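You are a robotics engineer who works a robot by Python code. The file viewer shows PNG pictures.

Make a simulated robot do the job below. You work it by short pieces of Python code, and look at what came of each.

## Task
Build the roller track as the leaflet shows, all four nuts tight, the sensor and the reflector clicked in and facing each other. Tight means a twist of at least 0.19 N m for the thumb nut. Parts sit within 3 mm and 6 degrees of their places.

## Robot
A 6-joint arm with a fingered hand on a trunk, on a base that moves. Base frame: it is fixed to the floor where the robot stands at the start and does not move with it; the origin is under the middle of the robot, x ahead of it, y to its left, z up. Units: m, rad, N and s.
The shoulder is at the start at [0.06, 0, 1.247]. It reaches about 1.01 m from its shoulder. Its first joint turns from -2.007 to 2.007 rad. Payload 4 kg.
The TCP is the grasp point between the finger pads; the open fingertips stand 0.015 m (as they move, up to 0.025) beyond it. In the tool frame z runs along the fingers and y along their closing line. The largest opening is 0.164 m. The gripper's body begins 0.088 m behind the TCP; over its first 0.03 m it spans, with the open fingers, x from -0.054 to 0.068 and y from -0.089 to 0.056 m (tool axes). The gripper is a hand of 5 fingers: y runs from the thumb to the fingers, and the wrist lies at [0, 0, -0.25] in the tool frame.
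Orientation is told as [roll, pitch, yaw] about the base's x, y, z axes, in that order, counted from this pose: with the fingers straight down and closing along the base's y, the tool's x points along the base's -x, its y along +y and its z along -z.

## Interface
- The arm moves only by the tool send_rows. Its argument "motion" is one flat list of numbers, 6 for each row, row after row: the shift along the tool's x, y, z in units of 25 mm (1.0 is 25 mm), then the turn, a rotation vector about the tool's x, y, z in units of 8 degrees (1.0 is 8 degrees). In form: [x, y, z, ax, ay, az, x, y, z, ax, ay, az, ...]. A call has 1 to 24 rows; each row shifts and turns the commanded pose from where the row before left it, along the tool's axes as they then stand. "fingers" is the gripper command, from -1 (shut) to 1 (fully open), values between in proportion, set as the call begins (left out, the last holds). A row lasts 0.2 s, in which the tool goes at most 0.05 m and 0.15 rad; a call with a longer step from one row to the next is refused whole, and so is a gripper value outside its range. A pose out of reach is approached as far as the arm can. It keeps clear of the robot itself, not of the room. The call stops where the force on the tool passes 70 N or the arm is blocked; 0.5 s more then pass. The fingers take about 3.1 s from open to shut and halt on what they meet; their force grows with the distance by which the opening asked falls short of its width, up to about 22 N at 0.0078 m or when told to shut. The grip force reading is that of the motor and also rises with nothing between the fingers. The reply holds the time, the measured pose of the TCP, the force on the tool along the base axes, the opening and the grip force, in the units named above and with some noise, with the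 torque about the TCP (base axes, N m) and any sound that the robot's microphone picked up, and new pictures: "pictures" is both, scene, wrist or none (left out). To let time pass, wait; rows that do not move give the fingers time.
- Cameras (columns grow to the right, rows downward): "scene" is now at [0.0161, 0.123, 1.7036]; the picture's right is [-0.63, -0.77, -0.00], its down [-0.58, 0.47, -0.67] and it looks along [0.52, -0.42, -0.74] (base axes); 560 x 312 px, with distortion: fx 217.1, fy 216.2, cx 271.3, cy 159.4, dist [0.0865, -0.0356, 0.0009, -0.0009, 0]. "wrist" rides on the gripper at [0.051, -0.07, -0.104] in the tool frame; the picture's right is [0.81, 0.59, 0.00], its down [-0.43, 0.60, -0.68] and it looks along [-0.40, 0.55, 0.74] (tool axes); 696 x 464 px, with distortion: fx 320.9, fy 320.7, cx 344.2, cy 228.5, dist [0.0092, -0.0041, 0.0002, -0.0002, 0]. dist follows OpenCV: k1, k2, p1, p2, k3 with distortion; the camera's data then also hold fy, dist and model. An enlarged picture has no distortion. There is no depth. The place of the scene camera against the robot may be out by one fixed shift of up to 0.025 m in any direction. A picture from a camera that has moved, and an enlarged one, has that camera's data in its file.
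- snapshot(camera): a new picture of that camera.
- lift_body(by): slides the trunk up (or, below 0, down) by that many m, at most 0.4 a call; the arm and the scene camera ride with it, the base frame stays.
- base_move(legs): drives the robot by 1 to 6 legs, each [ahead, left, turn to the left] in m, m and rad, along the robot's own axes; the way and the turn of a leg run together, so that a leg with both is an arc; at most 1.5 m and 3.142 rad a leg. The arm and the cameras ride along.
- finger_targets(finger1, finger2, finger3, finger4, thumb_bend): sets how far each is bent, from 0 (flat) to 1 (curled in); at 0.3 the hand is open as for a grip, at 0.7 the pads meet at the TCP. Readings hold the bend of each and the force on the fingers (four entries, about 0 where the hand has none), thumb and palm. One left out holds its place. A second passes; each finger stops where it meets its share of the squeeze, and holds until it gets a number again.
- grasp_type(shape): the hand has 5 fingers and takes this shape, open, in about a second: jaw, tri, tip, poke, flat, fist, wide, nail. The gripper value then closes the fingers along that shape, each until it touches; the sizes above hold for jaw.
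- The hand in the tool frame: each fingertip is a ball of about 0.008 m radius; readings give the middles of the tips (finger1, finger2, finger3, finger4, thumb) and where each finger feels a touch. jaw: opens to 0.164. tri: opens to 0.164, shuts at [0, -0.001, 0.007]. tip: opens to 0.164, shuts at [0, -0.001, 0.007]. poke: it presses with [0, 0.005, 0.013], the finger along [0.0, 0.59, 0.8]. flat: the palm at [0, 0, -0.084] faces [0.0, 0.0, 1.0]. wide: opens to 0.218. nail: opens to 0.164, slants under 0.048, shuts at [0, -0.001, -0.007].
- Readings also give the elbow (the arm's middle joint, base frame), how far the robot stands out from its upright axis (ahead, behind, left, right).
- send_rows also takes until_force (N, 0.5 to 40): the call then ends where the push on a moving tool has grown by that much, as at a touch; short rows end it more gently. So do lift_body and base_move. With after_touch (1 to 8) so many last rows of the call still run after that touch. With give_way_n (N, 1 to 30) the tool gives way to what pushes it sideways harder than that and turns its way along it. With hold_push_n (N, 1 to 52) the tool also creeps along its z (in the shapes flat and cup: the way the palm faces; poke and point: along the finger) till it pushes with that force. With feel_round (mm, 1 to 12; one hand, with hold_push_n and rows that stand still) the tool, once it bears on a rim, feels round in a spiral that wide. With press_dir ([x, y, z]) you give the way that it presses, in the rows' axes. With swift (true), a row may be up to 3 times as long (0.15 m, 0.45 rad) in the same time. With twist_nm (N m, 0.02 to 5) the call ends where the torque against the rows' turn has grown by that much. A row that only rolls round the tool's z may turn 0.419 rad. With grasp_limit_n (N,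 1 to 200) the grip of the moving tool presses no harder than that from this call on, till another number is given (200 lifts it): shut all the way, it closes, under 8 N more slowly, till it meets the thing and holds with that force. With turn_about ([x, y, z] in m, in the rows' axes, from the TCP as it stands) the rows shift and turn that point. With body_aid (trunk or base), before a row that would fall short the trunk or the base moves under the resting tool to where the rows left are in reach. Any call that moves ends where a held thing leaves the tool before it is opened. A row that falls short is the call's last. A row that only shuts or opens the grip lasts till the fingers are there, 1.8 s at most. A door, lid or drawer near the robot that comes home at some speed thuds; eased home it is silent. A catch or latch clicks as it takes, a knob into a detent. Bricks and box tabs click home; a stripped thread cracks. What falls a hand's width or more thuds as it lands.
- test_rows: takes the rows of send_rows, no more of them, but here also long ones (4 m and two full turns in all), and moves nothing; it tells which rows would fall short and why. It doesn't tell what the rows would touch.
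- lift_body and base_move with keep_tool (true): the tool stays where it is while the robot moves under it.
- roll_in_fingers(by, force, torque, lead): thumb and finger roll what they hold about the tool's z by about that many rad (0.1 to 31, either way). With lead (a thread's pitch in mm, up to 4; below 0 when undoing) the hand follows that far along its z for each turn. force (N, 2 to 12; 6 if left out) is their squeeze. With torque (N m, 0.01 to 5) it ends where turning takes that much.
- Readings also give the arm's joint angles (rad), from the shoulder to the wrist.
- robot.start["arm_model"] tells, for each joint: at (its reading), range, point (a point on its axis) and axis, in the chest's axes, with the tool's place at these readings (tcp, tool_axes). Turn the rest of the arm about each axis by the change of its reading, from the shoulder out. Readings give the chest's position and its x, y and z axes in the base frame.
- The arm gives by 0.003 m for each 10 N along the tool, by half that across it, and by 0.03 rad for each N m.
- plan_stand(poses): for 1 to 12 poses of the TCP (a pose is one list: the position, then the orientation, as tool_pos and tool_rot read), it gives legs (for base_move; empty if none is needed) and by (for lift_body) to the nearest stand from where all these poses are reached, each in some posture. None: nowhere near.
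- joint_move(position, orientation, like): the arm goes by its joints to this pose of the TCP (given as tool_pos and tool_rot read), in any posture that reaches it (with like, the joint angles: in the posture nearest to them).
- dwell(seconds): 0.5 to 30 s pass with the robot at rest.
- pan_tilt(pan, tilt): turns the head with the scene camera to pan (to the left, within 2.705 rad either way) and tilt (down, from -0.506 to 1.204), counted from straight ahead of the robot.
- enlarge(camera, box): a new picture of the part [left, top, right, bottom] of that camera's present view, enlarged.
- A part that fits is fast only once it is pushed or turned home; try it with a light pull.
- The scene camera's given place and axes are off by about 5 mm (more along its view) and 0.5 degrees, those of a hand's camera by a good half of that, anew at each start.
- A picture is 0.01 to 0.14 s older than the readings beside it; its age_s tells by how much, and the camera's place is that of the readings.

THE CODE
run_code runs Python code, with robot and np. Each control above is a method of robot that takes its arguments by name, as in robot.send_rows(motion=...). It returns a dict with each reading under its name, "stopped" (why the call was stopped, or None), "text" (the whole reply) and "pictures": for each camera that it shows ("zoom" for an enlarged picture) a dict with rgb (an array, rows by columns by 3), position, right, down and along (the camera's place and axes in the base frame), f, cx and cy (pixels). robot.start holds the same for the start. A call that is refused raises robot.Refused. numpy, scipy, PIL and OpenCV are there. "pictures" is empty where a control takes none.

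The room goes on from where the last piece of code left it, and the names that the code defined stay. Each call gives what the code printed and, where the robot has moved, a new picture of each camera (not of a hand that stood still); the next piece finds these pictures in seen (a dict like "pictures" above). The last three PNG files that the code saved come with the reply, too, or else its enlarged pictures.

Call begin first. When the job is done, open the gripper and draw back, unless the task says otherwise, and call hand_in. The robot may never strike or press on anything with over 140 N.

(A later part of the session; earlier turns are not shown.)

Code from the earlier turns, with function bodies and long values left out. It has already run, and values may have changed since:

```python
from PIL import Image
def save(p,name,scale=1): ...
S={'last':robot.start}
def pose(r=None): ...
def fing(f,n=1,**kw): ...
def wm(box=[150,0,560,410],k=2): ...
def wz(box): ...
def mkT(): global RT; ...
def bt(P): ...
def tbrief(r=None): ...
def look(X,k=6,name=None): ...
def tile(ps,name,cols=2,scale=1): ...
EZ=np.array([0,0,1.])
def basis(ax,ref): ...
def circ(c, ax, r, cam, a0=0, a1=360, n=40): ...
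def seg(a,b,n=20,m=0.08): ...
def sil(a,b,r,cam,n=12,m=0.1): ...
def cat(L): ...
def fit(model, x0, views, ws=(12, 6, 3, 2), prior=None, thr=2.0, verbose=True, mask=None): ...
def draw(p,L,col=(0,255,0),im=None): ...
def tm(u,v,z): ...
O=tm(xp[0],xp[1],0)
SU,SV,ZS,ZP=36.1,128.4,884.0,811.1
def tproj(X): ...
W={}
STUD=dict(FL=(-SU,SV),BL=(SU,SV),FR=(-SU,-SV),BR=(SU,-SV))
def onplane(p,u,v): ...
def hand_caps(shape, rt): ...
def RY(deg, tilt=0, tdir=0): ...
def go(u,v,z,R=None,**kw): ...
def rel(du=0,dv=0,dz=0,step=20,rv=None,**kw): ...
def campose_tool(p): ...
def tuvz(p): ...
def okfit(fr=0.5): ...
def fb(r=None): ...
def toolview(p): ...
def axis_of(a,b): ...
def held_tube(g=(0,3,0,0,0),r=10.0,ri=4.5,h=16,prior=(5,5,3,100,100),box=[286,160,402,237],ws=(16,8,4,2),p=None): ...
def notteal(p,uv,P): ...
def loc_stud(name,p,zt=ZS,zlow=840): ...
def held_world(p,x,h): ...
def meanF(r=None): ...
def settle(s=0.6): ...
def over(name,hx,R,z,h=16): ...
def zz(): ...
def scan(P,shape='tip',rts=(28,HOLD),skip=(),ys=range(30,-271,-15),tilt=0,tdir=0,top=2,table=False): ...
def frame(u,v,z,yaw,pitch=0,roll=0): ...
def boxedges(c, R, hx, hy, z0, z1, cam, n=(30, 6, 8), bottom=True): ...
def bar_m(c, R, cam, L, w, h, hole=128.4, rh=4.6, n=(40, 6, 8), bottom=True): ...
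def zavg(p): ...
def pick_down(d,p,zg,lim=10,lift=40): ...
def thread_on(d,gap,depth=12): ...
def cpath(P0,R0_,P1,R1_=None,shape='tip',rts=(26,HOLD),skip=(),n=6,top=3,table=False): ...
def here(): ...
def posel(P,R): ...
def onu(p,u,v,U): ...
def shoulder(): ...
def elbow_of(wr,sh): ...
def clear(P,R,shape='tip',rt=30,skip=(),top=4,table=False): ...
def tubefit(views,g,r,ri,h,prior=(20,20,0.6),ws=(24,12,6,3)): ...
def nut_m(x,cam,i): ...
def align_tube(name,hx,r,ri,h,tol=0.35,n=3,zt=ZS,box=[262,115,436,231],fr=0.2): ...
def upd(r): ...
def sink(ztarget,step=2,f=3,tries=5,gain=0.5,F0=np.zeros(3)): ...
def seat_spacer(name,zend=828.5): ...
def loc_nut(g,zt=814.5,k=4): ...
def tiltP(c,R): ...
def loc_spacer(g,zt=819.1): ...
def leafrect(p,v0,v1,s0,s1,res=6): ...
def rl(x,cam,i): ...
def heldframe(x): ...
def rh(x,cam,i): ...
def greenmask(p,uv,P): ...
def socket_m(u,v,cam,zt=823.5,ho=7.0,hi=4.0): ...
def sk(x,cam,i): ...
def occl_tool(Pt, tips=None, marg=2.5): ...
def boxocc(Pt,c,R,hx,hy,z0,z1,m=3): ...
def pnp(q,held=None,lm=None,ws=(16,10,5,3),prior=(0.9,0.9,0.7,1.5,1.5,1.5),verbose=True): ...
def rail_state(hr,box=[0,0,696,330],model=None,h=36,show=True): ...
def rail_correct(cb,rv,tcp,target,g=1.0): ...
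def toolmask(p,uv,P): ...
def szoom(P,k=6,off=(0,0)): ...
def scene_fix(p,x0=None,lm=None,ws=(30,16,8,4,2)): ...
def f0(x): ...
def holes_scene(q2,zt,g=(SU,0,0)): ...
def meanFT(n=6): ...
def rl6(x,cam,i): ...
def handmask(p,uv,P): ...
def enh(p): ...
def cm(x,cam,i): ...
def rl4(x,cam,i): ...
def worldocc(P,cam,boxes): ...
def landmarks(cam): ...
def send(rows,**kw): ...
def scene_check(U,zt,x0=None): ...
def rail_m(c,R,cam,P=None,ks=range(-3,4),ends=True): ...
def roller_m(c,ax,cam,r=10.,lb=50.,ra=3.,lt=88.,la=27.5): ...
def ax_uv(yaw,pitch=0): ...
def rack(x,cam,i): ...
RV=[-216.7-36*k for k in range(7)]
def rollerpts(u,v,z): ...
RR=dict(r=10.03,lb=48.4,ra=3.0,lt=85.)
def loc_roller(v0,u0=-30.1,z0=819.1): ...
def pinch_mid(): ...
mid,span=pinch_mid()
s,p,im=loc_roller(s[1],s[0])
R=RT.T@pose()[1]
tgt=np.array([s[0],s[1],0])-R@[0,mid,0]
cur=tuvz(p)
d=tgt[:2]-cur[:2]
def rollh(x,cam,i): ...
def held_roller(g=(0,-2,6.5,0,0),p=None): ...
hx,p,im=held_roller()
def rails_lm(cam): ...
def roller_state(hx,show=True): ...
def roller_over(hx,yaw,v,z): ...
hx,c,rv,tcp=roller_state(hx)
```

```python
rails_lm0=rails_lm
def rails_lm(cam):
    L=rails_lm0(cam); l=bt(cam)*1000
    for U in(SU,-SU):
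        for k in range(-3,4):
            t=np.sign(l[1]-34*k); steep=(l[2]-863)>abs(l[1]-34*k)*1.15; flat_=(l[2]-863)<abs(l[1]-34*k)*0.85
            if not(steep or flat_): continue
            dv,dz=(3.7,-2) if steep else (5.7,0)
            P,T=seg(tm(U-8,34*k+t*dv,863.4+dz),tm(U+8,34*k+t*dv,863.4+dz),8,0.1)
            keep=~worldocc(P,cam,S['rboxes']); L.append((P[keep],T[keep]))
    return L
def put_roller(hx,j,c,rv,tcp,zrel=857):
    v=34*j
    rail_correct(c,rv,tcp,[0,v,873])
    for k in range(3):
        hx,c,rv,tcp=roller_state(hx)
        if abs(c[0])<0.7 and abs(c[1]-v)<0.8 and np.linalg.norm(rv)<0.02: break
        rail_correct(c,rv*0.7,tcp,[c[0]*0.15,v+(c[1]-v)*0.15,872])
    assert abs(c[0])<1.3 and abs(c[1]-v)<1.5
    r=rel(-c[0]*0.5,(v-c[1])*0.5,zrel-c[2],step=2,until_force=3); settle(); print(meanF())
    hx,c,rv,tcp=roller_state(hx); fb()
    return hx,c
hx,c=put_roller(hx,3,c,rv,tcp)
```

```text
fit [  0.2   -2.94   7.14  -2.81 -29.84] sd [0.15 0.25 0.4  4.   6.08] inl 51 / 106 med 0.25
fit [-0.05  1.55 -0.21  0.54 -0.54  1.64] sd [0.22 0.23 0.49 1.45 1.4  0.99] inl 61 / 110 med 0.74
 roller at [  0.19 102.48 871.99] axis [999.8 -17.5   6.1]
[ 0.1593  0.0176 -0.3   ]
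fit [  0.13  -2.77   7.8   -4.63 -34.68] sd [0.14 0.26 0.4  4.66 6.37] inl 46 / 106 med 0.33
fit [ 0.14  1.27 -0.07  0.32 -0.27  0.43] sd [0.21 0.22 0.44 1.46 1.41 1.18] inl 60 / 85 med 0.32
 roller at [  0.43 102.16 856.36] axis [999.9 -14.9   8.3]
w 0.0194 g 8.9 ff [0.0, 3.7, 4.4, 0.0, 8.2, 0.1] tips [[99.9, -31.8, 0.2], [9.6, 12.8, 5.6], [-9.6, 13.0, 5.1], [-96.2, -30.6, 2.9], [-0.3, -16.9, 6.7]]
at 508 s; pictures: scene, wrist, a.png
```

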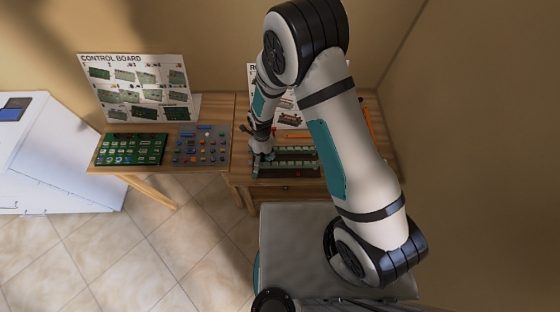

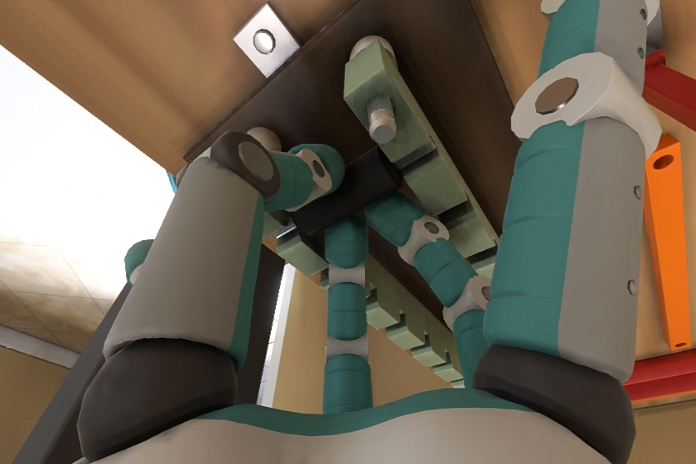

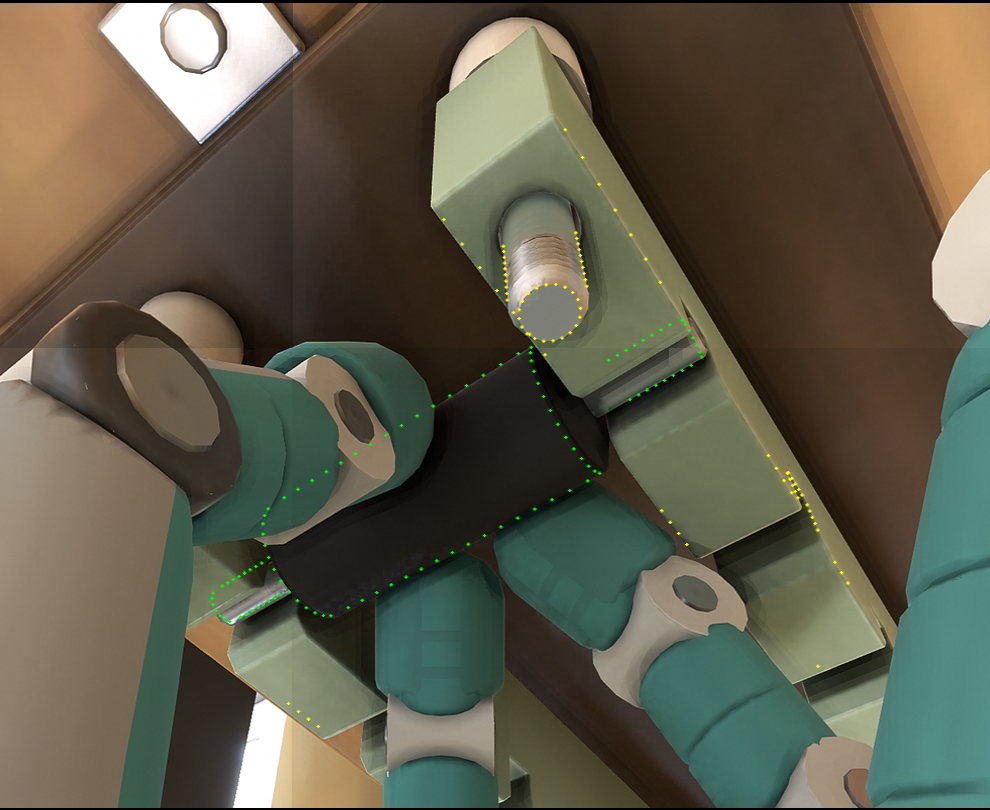

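```python
def release_roller(j,f=-0.68):
    fing(f); settle(0.5); fb(); r=rel(0,0,20,step=4,until_force=4); assert not r['stopped']; rel(0,0,932-zz(),step=15)
    W['slot%d'%j]=rollerpts(0,34*j,855.8); S['rboxes'].append(((-27,34*j-10,845),(27,34*j+10,866)))
    return look(tm(0,34*j,856),3)
def hover_roller(k,yaw):
    go(-30,RV[k],932,RY(yaw),step=0.035)
    fing(-0.5); fing(-0.73)
    go(-30.1,RV[k],852,RY(yaw),step=0.015); settle(1.0); mid,span=pinch_mid(); print('pinch',mid,span)
    s,p,im=loc_roller(RV[k]); okfit(0.25)
    R=RT.T@pose()[1]; tgt=np.array([s[0],s[1],0])-R@[0,mid,0]; d=tgt[:2]-tuvz(p)[:2]; print(d)
    assert np.abs(d).max()<6 and 32<span<37
    return d,p,im
def take_roller(k,d,p):
    rel(d[0],d[1],838-zavg(p),step=6); r=rel(0,0,-12.4,step=1.5,until_force=7); settle(); tbrief(); print(meanF())
    assert zz()<828
    fing(-1,grasp_limit_n=9); send([[0]*6]*2); fb()
    rel(0,0,14,step=3); rel(0,0,30,step=10); settle(); fb()
    del W['r%d'%k]
    hx,p,im=held_roller(); okfit(0.25); assert abs(hx[2]-6.5)<4
    return hx,im
p0=release_roller(3)
go(-20,-100,935,RY(-90)); go(-30,-280,935,RY(0))
d,p,im=hover_roller(5,0); tile([p0,im],'a.png')
```

```text
w 0.0275 g 0.1 ff [0.0, 0.0, 0.0, 0.0, 0.1, 0.0] tips [[111.4, -36.9, -10.0], [11.3, 15.5, 6.6], [-11.1, 16.8, 6.8], [-111.8, -35.7, -11.7], [0.5, -21.0, 6.5]]
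pinch -1.4499999999999993 35.3
fit [ -30.1  -396.66  819.16   -0.89] sd [0.15 0.3  0.53 3.46] inl 50 / 106 med 0.24
[-0.6111  2.4553]
at 526 s; pictures: scene, wrist, a.png
```

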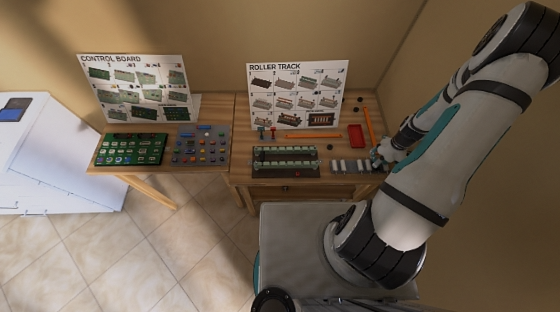

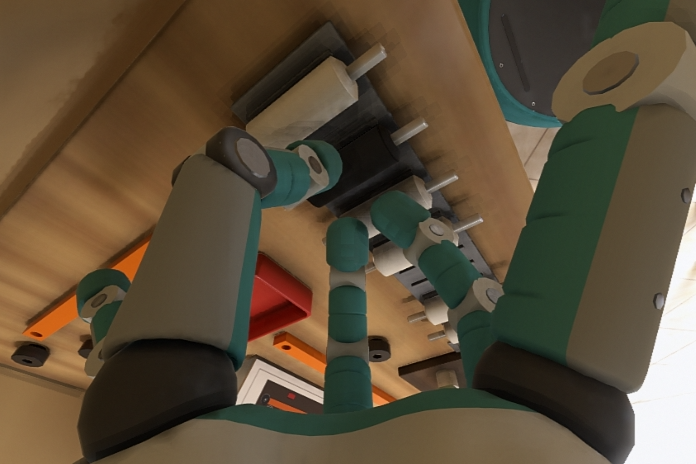

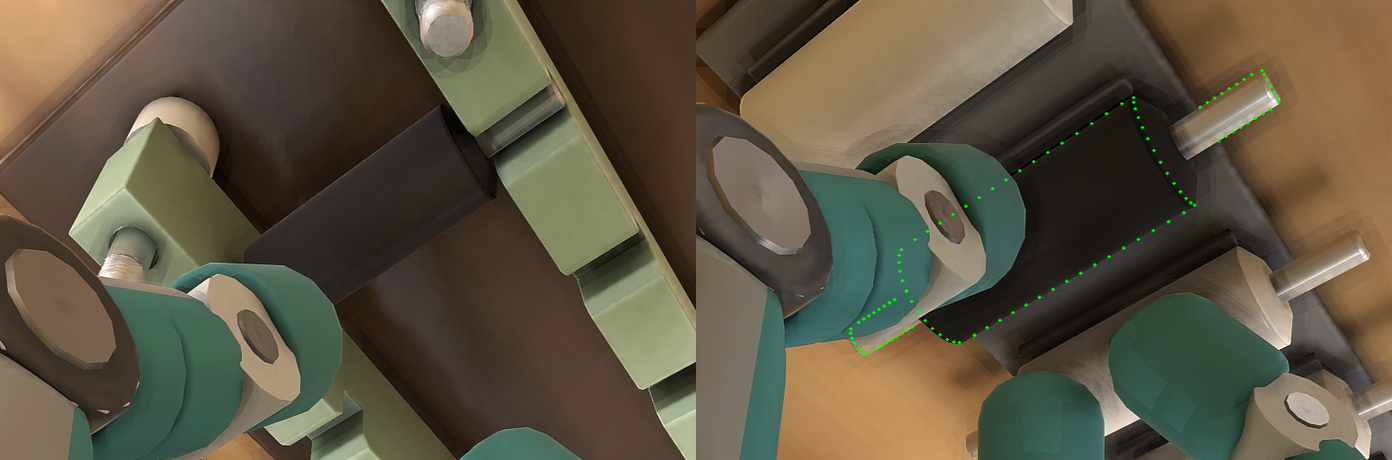

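```python
hx,im=take_roller(5,d,p); Image.fromarray(im).save('b.png')
rel(0,10,932-zz()); roller_over(hx,0,-102,925); roller_over(hx,0,-102,890)
hx,c,rv,tcp=roller_state(hx)
hx,c=put_roller(hx,-3,c,rv,tcp)
```

```text
t 529.6 uvz [ -28.5 -396.4  827.2] rot [0.005, -0.006, -0.173] F [-1.1, -2.1, 2.8] T [0.08, -0.02, -0.01] w 0.0212 g 0.1
[-0.1079 -1.4196  2.81  ]
w 0.0195 g 8.8 ff [0.1, 4.0, 4.2, 0.0, 8.2, 0.0] tips [[98.2, -32.3, 0.5], [8.8, 13.6, 5.8], [-9.1, 13.0, 6.1], [-93.9, -30.4, 3.2], [0.0, -16.6, 5.6]]
w 0.019 g 8.7 ff [0.1, 4.4, 4.3, 0.0, 8.8, 0.0] tips [[88.6, -29.4, 4.6], [9.8, 12.7, 5.6], [-9.1, 13.0, 6.1], [-88.9, -29.1, 5.2], [0.0, -16.6, 5.6]]
fit [ 1.18 -3.08  6.7   7.74 17.15] sd [0.16 0.3  0.49 4.41 6.84] inl 52 / 106 med 0.15
fit [ 0.78 -2.72  8.22 14.74 -7.54] sd [0.13 0.26 0.42 4.35 6.3 ] inl 55 / 106 med 0.14
fit [ 1.56  0.43 -0.21 -0.04 -0.42 -0.87] sd [0.22 0.27 0.47 1.39 1.41 0.96] inl 54 / 96 med 0.76
 roller at [   0.97 -100.55  889.01] axis [999.9  -7.1  -7.1]
fit [ 0.92 -2.58  8.14 17.38 23.41] sd [0.15 0.23 0.37 4.5  6.86] inl 54 / 106 med 0.15
fit [-0.69  0.47 -0.18  0.15  0.25  0.47] sd [0.22 0.28 0.48 1.42 1.43 0.83] inl 69 / 106 med 0.55
 roller at [  -0.73 -101.49  874.92] axis [999.4 -10.4  32.3]
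fit [ 1.17 -2.82  7.72 12.8  16.04] sd [0.27 0.35 0.58 5.94 9.53] inl 51 / 106 med 0.12
fit [-0.63  0.1  -0.38 -0.03  0.24 -0.22] sd [0.18 0.2  0.4  1.38 1.4  1.16] inl 60 / 95 med 0.59
 roller at [  -2.01 -103.64  873.83] axis [1000.     1.6    5.7]
fit [ 1.28 -2.87  7.47  7.6  15.01] sd [0.17 0.25 0.4  4.5  7.02] inl 55 / 106 med 0.13
fit [-0.73 -0.81 -0.24 -0.12 -0.01 -0.07] sd [0.17 0.25 0.53 1.44 1.43 1.07] inl 49 / 89 med 0.67
 roller at [   0.14 -101.29  871.61] axis [999.9   9.7  -3.1]
  STOP: stopped in row 8: the force on the tool changed by as much a
[ 0.0935 -0.4202  2.11  ]
fit [ 1.61 -3.58  5.28  7.49 37.4 ] sd [0.12 0.23 0.37 4.73 7.12] inl 39 / 106 med 0.51
fit [ 0.64 -0.23 -0.34 -0.28 -0.24 -0.38] sd [0.17 0.19 0.4  1.38 1.44 1.41] inl 46 / 73 med 0.43
 roller at [   0.69 -102.54  863.4 ] axis [999.8   7.   19.3]
w 0.0184 g 8.6 ff [0.0, 4.0, 4.2, 0.0, 8.9, 0.0] tips [[88.6, -29.4, 4.6], [8.8, 12.4, 6.2], [-10.0, 12.6, 7.5], [-88.9, -29.1, 5.2], [0.0, -16.6, 5.6]]
at 547 s; pictures: scene, wrist, b.png, a.png
```

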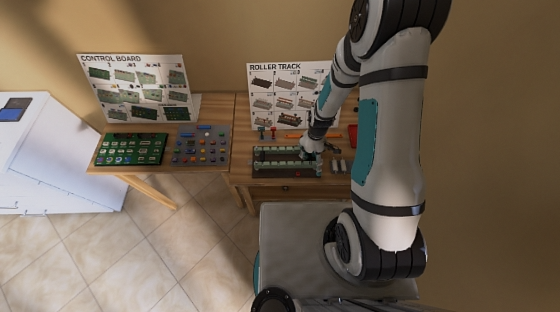

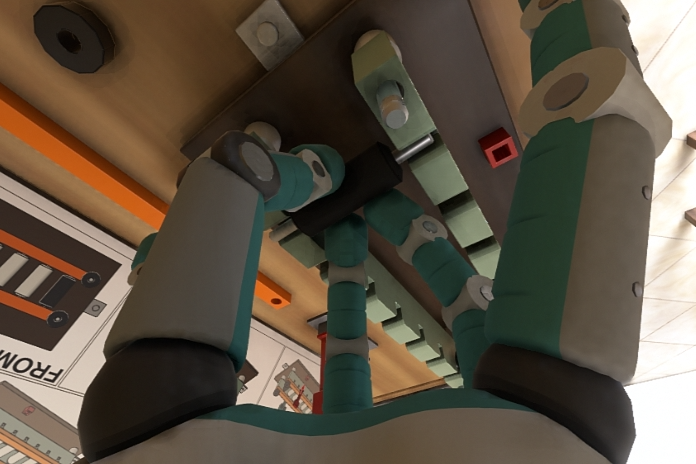

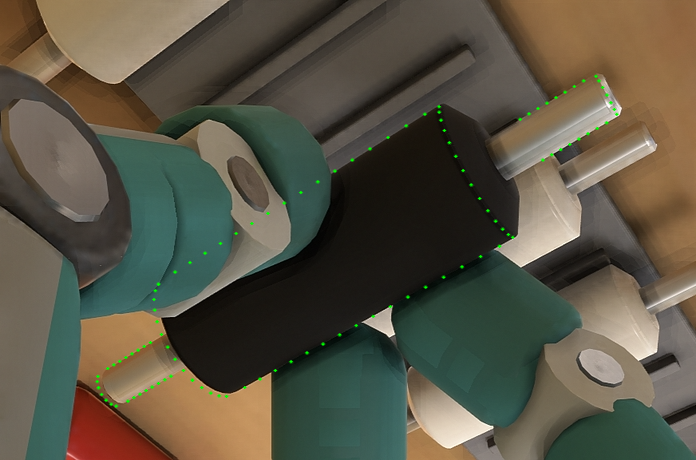

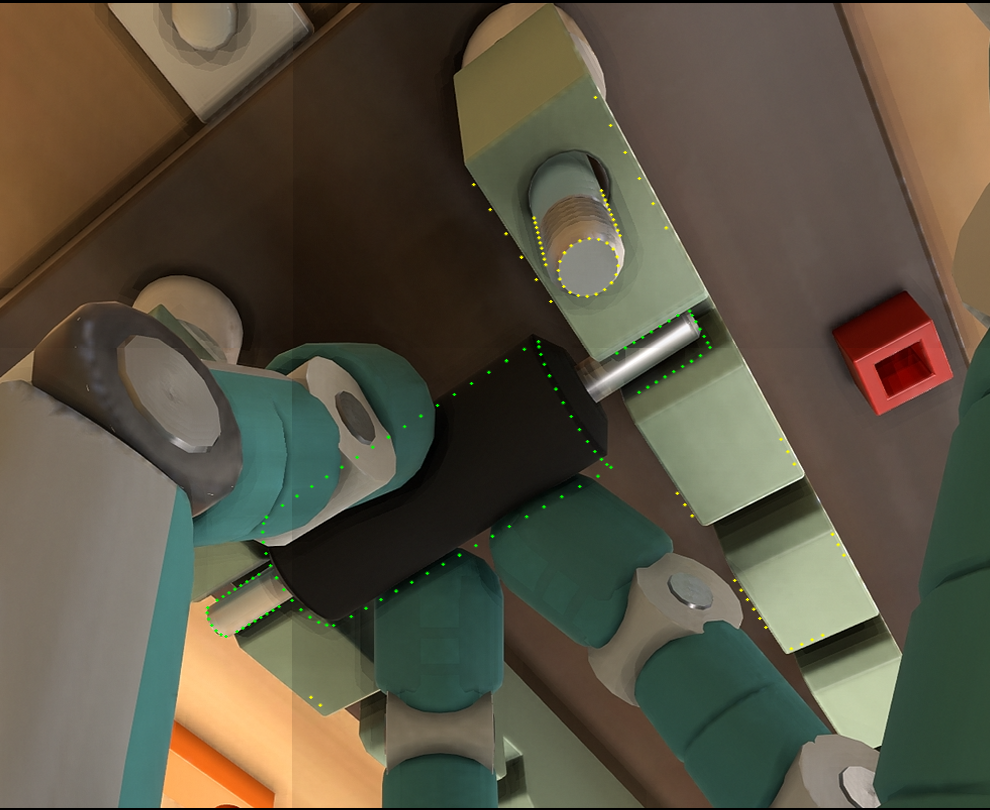

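```python
q=wm([240,100,470,260],5); qt=toolview(q); best=None
for g in [(1,-3,6,0,60),(1,-3,6,-40,60),(1,-3,6,-30,120),(1,-3,7,-30,0),(1,-3,6,30,120)]:
    x=fit(rollh,g,[qt],ws=(20,12,6,3,2),prior=(3,3,3,80,80),mask=toolmask,thr=1.2)
    if best is None or S['fit']['inl']>best[0]: best=(S['fit']['inl'],x)
hx=best[1]; Image.fromarray(draw(qt,rollh(hx,qt['position'],0))).save('a.png')
print(meanFT(4)); tbrief()
p=szoom([0,-80,860]); save(p,'b.png',2.4)
```

```text
fit [ 0.97 -2.49  6.8  -5.38 61.04] sd [0.1  0.17 0.27 3.12 4.9 ] inl 39 / 106 med 0.38
fit [  0.88  -2.31   7.74 -31.9   65.71] sd [0.1  0.16 0.26 3.3  5.1 ] inl 35 / 106 med 0.53
fit [  1.1   -2.25   7.1  -20.75 112.43] sd [0.12 0.2  0.3  3.94 6.39] inl 25 / 106 med 0.89
fit [ 0.98 -3.32  6.76  3.42 62.01] sd [0.09 0.16 0.26 3.11 4.71] inl 38 / 106 med 0.42
fit [  0.67  -1.7    8.09  23.57 108.49] sd [0.08 0.15 0.24 3.09 5.03] inl 37 / 106 med 0.31
(array([-0.0699, -0.4436, -0.6025]), array([-0.0016, -0.0054,  0.01  ]))
t 549.5 uvz [   2.5 -100.   867.2] rot [0.009, 0.018, -0.159] F [-0.4, -1.5, -0.2] T [-0.01, 0.01, 0.0] w 0.0191 g 9.0
at 550 s; pictures: scene, wrist, a.png, b.png
```

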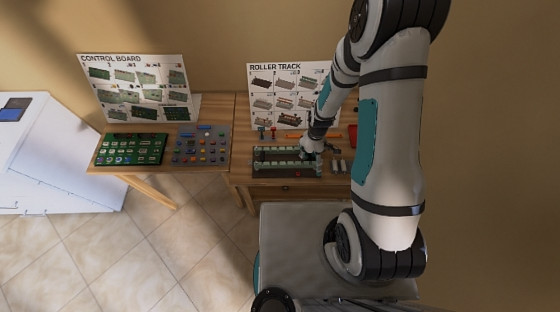

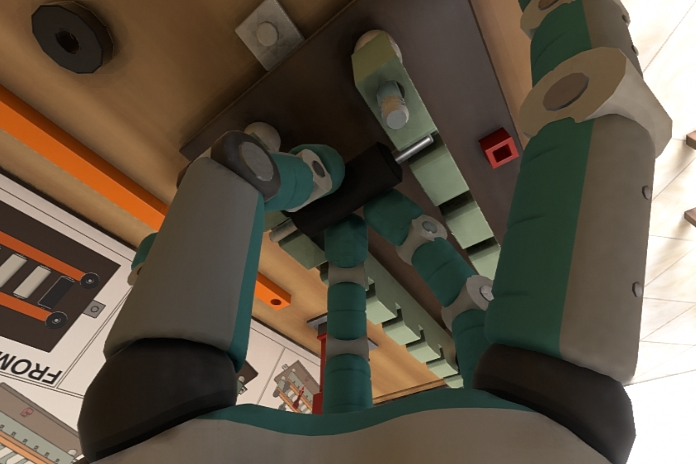

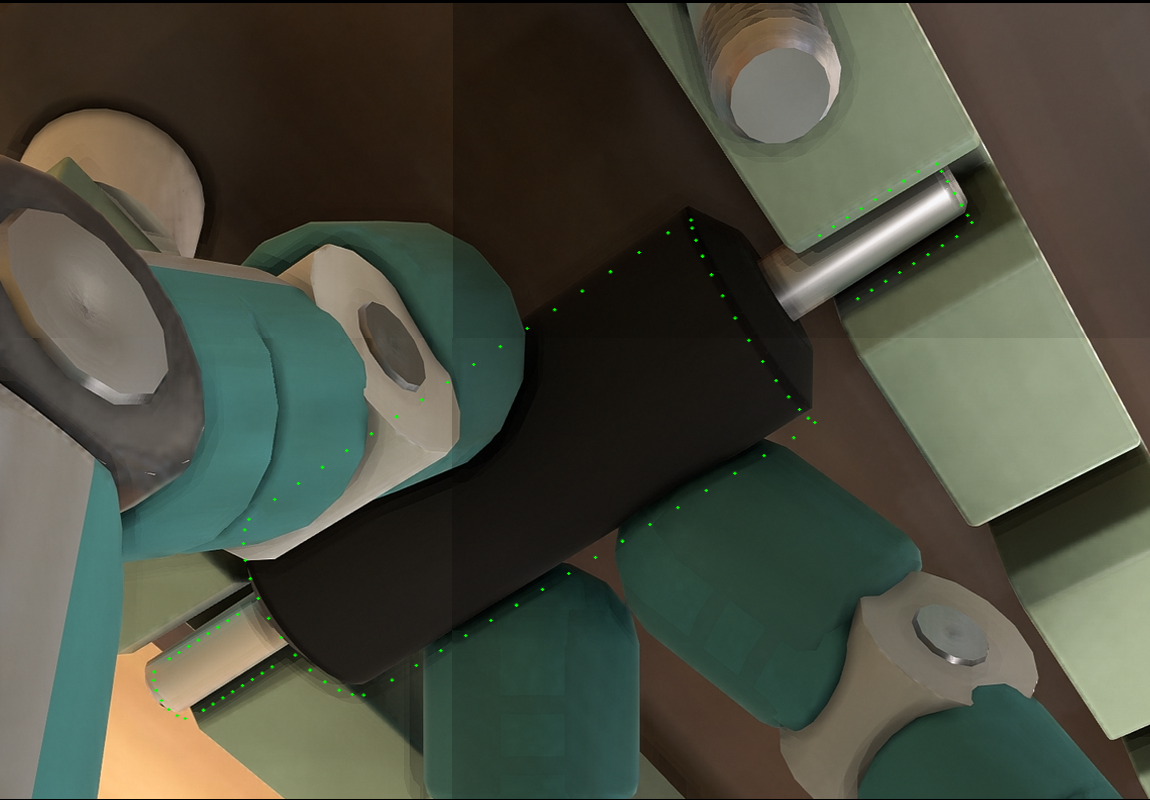

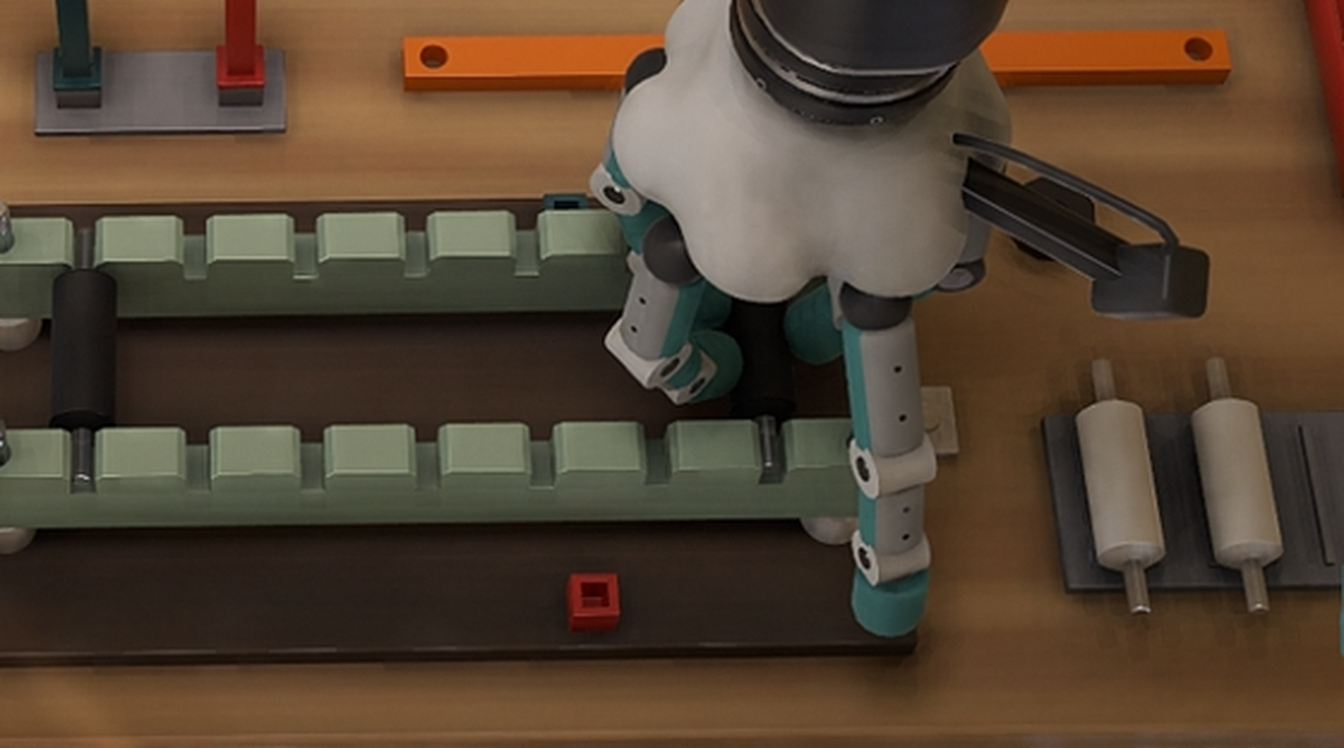

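```python
rel(-0.3,-0.7,0); r=rel(0,0,-4.5,step=1,until_force=3); print(meanFT(3)); tbrief()
q=wm([240,100,470,260],4); save(q,'a.png')
```

```text
STOP: stopped in row 5: the force on the tool changed by as much a
(array([ 0.2047, -0.2621,  1.7767]), array([-0.0137,  0.001 ,  0.0033]))
t 553.4 uvz [   1.4 -101.6  864.3] rot [0.009, 0.018, -0.159] F [0.6, -0.2, 0.8] T [-0.02, 0.01, -0.02] w 0.0185 g 9.1
at 553 s; pictures: scene, wrist, a.png
```

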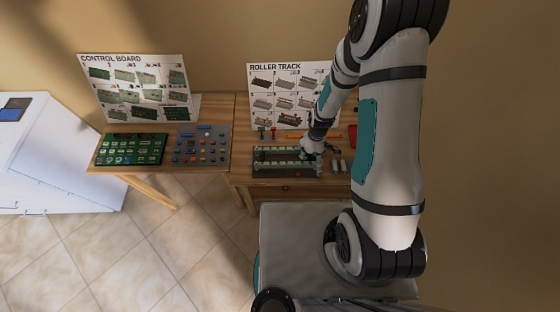

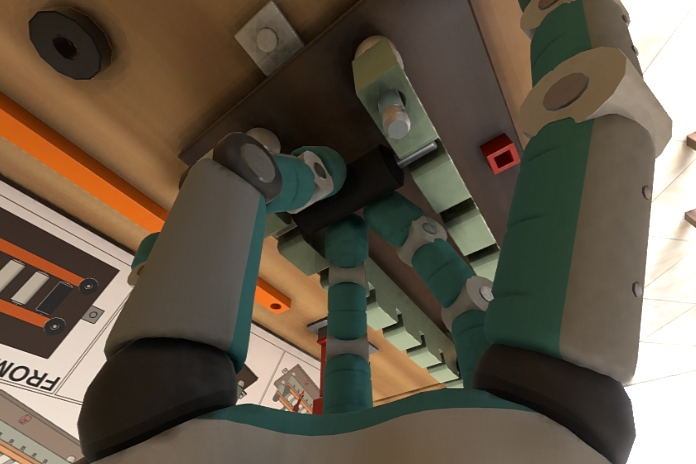

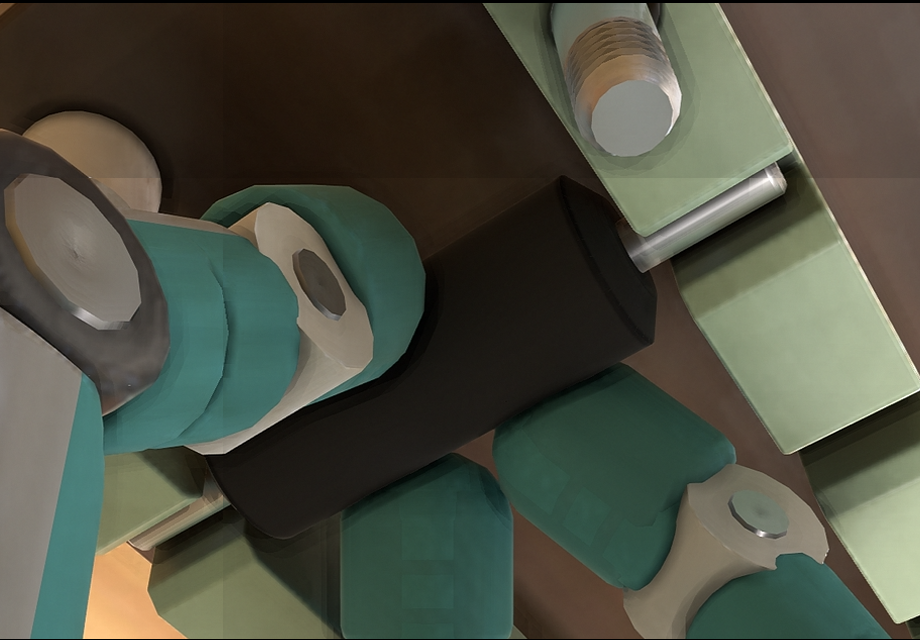

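```python
p0=release_roller(-3); save(p0,'b.png')
d,p,im=hover_roller(0,0)
hx,im=take_roller(0,d,p)
def roller_state(hx,show=True):
    settle(0.8); q=wm([200,30,530,300],3); qt=toolview(q); best=None
    for g in [hx,hx+[0,0,0,0,50],hx+[0,0,0,0,-50]]:
        x=fit(rollh,g,[qt],ws=(14,8,5,3,2),prior=(3,3,2,50,50),mask=toolmask,thr=1.2,verbose=False)
        if best is None or S['fit']['inl']>best[0]: best=(S['fit']['inl'],x)
    hx=best[1]; im=draw(qt,rollh(hx,qt['position'],0))
    ax=np.array([1,hx[3]/1000,hx[4]/1000]); ax/=np.linalg.norm(ax); e1,e2=basis(ax,np.array([0,1.,0]))
    q2=pnp(q,(hx[:3],np.stack([ax,e1,e2],1),43,9,-9,9),lm=rails_lm,ws=(12,8,5,3),verbose=False)
    t,R=campose_tool(q2); c=bt(t+R@hx[:3]/1000)*1000; a=RT.T@R@ax; a*=np.sign(a[0])
    rv=np.cross(a,[1,0,0]); print(' held',np.round(hx,1),best[0],'pnp',S['fit']['inl'],'roller at',np.round(c,2),'axis',np.round(a*1000,1))
    if show: Image.fromarray(draw(q2,q2['lm'],(255,255,0),im)).save('a.png')
    return hx,c,rv,bt(t)*1000
def put_roller(hx,j,c,rv,tcp,zrel=857.5):
    v=34*j
    rail_correct(c,rv*0.7,tcp,[0,v,872])
    for k in range(3):
        hx,c,rv,tcp=roller_state(hx)
        if abs(c[0])<0.8 and abs(c[1]-v)<0.8 and np.linalg.norm(rv)<0.03: break
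        rail_correct(c,rv*(0.6 if np.linalg.norm(rv)>0.025 else 0),tcp,[c[0]*0.25,v+(c[1]-v)*0.25,871.5])
    assert abs(c[0])<1.5 and abs(c[1]-v)<1.6
    zt=zz()+zrel-c[2]; rel(-c[0]*0.4,(v-c[1])*0.4,0)
    sink(zt,step=2,f=3,tries=3,F0=np.array([0,0,-0.4]))
    hx,c,rv,tcp=roller_state(hx); fb()
    return hx,c
rel(0,0,932-zz()); roller_over(hx,0,68,925); roller_over(hx,0,68,890)
hx,c,rv,tcp=roller_state(hx)
hx,c=put_roller(hx,2,c,rv,tcp)
```

```text
w 0.0257 g 0.1 ff [0.0, 0.0, 0.1, 0.0, 0.1, 0.0] tips [[112.3, -36.5, -10.2], [11.6, 17.3, 6.4], [-11.7, 16.2, 7.0], [-111.2, -36.2, -9.0], [1.1, -21.5, 5.8]]
pinch -2.4750000000000014 33.85
fit [ -29.69 -217.19  819.16    4.3 ] sd [0.12 0.3  0.51 3.67] inl 54 / 106 med 0.18
[0.7496 2.2019]
t 567.8 uvz [ -30.4 -214.9  826.1] rot [0.001, -0.002, -0.173] F [0.0, -1.4, -0.2] T [-0.03, -0.01, 0.01] w 0.0228 g 0.1
[ 0.2744 -0.8759  0.37  ]
w 0.0186 g 9.7 ff [0.0, 4.2, 3.8, 0.1, 8.2, 0.1] tips [[94.2, -31.6, 3.2], [8.1, 12.3, 5.8], [-8.8, 11.6, 5.8], [-98.5, -31.7, 1.6], [0.2, -17.6, 6.3]]
w 0.0181 g 9.5 ff [0.1, 4.5, 4.3, 0.0, 9.1, 0.0] tips [[90.6, -29.7, 5.2], [8.6, 12.1, 7.2], [-8.8, 11.6, 5.8], [-97.0, -32.2, 1.8], [0.2, -17.6, 6.3]]
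fit [ 0.2  -3.72  6.57  2.42  5.58] sd [0.19 0.28 0.44 4.69 7.18] inl 56 / 106 med 0.11
 held [ 0.1 -3.5  6.9 -7.7 13.3] 57 pnp 69 roller at [ -0.32  68.12 890.03] axis [999.9   7.2  14.3]
 held [ 0.1 -3.4  6.9 -6.1 13.3] 58 pnp 42 roller at [  0.36  67.8  871.53] axis [1000.     3.6    2.2]
  z 864.6 F [0.01 0.16 0.47]
 held [-0.  -3.6  7.  -5.7 13. ] 38 pnp 54 roller at [  0.    66.92 858.64] axis [1000.     3.9    4.1]
w 0.0182 g 8.8 ff [0.0, 5.2, 5.4, 0.0, 9.5, 0.0] tips [[90.6, -29.7, 5.2], [9.4, 12.0, 7.2], [-8.8, 11.6, 5.8], [-97.5, -32.3, 0.2], [0.4, -17.4, 6.3]]
at 584 s; pictures: scene, wrist, b.png, a.png
```

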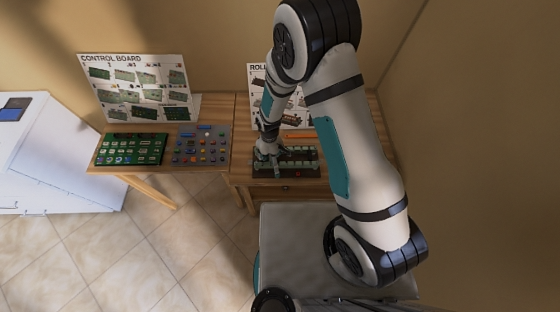

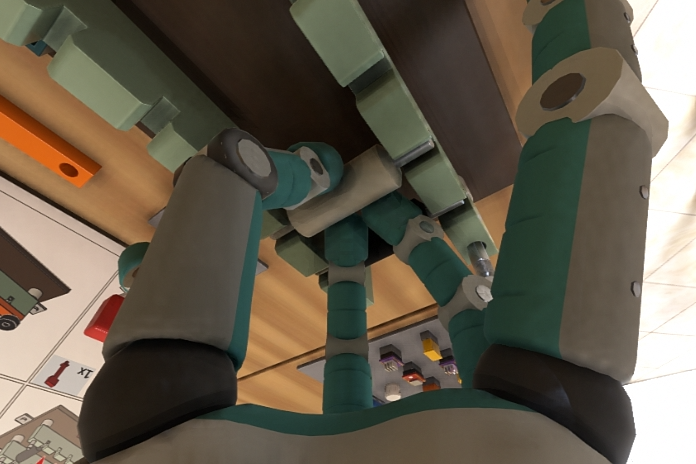

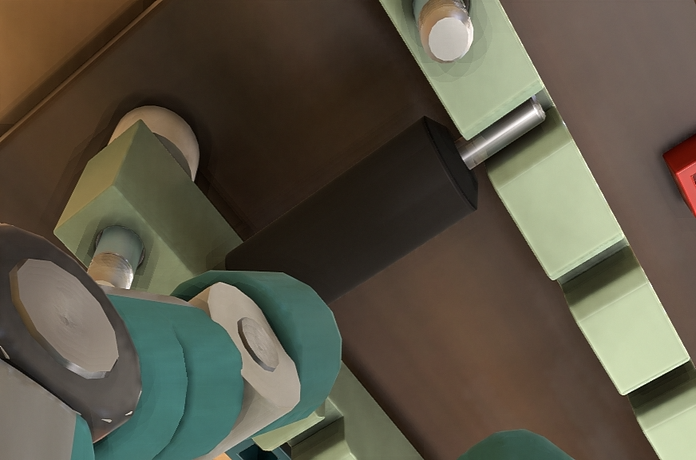

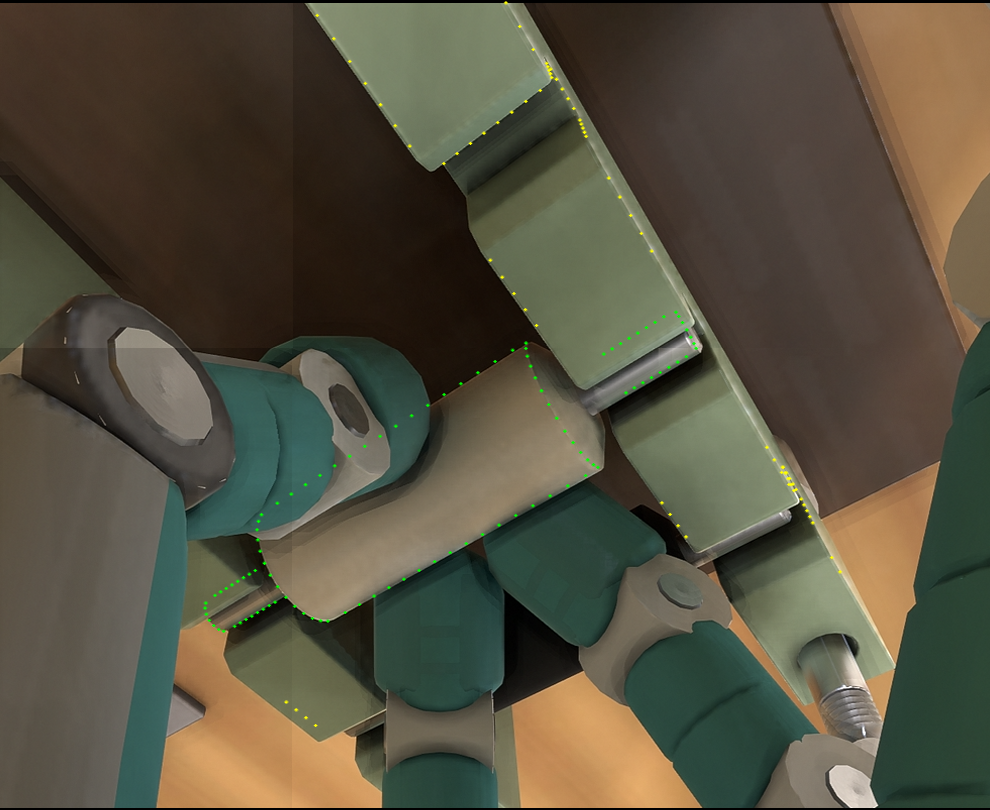

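```python
print(S['last']['bend'])
r=upd(robot.finger_targets(finger2=0.655,finger3=0.655,thumb_bend=0.63)); print(r['bend']); fb(); settle(); fb(); print(meanF())
```

```text
[0.25, 0.67, 0.67, 0.18, 0.65]
[0.25, 0.66, 0.66, 0.18, 0.63]
w 0.0766 g 1.7 ff [0.0, 1.9, 1.1, 0.0, 0.0, 0.0] tips [[90.6, -29.7, 5.2], [10.3, 13.5, 6.1], [-11.5, 13.6, 6.1], [-97.5, -32.3, 0.2], [0.3, -21.5, 6.5]]
w 0.0766 g 2.1 ff [0.0, 2.8, 2.1, 0.1, 0.0, 0.0] tips [[90.6, -29.7, 5.2], [10.2, 13.9, 6.6], [-11.8, 14.3, 5.9], [-97.5, -32.3, 0.2], [0.3, -21.5, 6.5]]
[-0.344  -1.2882  2.72  ]
at 586 s; pictures: scene, wrist
```

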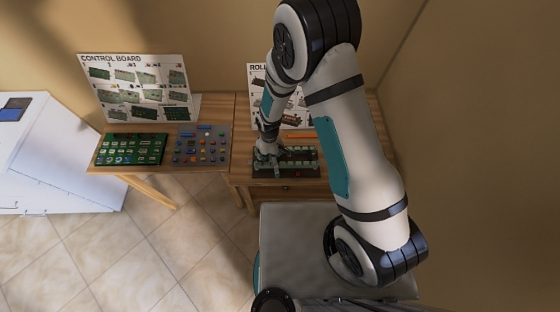

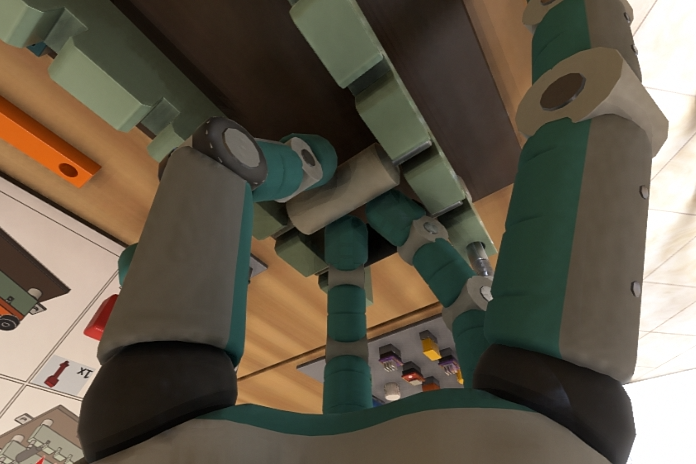

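```python
def rise_roller(j):
    rel(0,0,16,step=2); rel(0,0,932-zz(),step=15)
    W['slot%d'%j]=rollerpts(0,34*j,855.8); S['rboxes'].append(((-27,34*j-10,845),(27,34*j+10,866)))
    return look(tm(0,34*j+10,856),2.5)
def release2(j):
    r=upd(robot.finger_targets(finger2=0.66,finger3=0.66,thumb_bend=0.635)); settle(); fb(); print(meanF())
    return rise_roller(j)
p0=rise_roller(2); save(p0,'b.png')
upd(robot.grasp_type(shape='tip'))
d,p,im=hover_roller(1,0)
hx,im=take_roller(1,d,p)
rel(0,0,932-zz()); roller_over(hx,0,34,925); roller_over(hx,0,34,890)
hx,c,rv,tcp=roller_state(hx)
hx,c=put_roller(hx,1,c,rv,tcp)
```

```text
STOP: stopped in row 5: the held thing left the tool; the commande
Traceback (most recent call last):
  File "code106", line 9, in <module>
    p0=rise_roller(2); save(p0,'b.png')
  File "code106", line 3, in rise_roller
    rel(0,0,16,step=2); rel(0,0,932-zz(),step=15)
    ~~~^^^^^^^^^^^^^^^
  File "code24", line 6, in rel
    return send(rows_between(t,R,t+d,R1,step/1000,0.1),**kw)
  File "code82", line 9, in send
    if not any(k in kw for k in('until_force','twist_nm','hold_push_n')): raise RuntimeError(r['stopped'])
                                                                          ^^^^^^^^^^^^^^^^^^^^^^^^^^^^^^^^
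RuntimeError: stopped in row 5: the held thing left the tool; the commanded pose is now the measured one
at 587 s; pictures: scene, wrist
```

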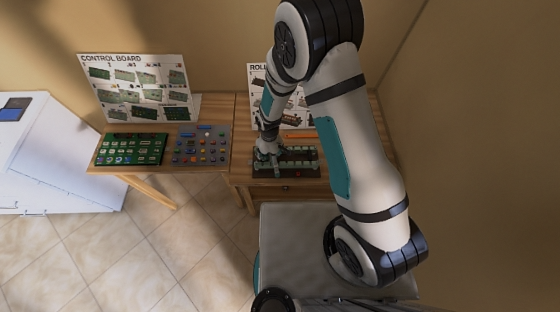

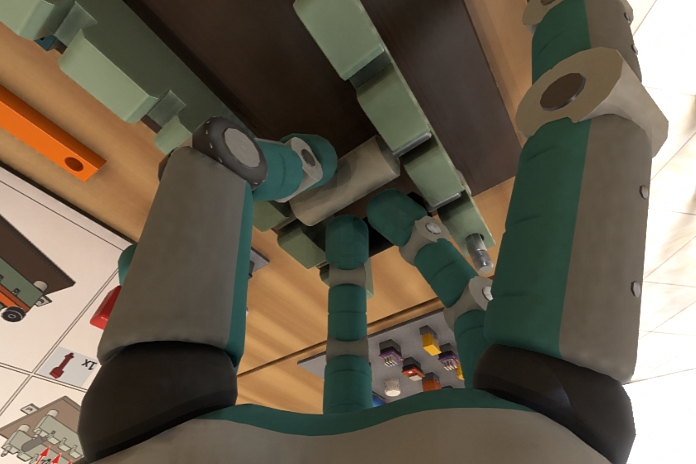

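```python
p0=rise_roller(2); save(p0,'b.png')
upd(robot.grasp_type(shape='tip'))
d,p,im=hover_roller(1,0)
hx,im=take_roller(1,d,p)
rel(0,0,932-zz()); roller_over(hx,0,34,925); roller_over(hx,0,34,890)
hx,c,rv,tcp=roller_state(hx)
hx,c=put_roller(hx,1,c,rv,tcp)
```

```text
pinch -2.200000000000001 34.400000000000006
fit [ -30.81 -253.5   819.12    3.09] sd [0.13 0.3  0.51 3.55] inl 51 / 106 med 0.12
[-0.2342  1.7162]
t 604.6 uvz [ -30.1 -250.9  826.9] rot [0.001, -0.003, -0.175] F [-0.6, 0.4, 0.8] T [-0.01, 0.02, -0.01] w 0.0216 g 0.2
[-0.0366 -0.8387  0.57  ]
w 0.0192 g 8.8 ff [0.0, 4.1, 4.2, 0.0, 8.2, 0.0] tips [[97.1, -31.4, 0.4], [9.3, 13.3, 6.6], [-9.2, 12.6, 6.1], [-97.3, -32.5, 1.5], [0.3, -17.1, 5.9]]
w 0.0192 g 9.5 ff [0.0, 4.4, 4.8, 0.1, 9.3, 0.0] tips [[88.4, -29.2, 5.1], [8.4, 13.4, 5.4], [-10.3, 12.7, 6.2], [-88.9, -28.8, 4.9], [0.3, -17.1, 5.9]]
fit [-0.12 -2.9   7.16  9.69 -2.32] sd [0.14 0.26 0.4  4.36 6.16] inl 54 / 106 med 0.14
 held [-0.4 -2.3  7.6  3.6 14.1] 59 pnp 78 roller at [  0.63  34.5  890.74] axis [999.9   4.2  16.7]
 held [-0.4 -2.4  7.5  6.2  1.8] 59 pnp 30 roller at [  0.44  33.97 873.97] axis [999.9  -7.3  -7.2]
  z 864.8 F [-0.1  -0.24 -0.15]
 held [ -0.2  -2.3   7.7  -0.3 -13.9] 48 pnp 60 roller at [ -0.71  34.05 856.7 ] axis [999.8  -1.5 -22.1]
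w 0.0195 g 8.8 ff [0.1, 5.2, 4.9, 0.0, 9.4, 0.0] tips [[88.4, -29.2, 5.1], [10.3, 13.0, 6.1], [-10.0, 13.1, 6.2], [-88.9, -28.8, 4.9], [0.3, -17.1, 5.9]]
at 621 s; pictures: scene, wrist, b.png, a.png
```

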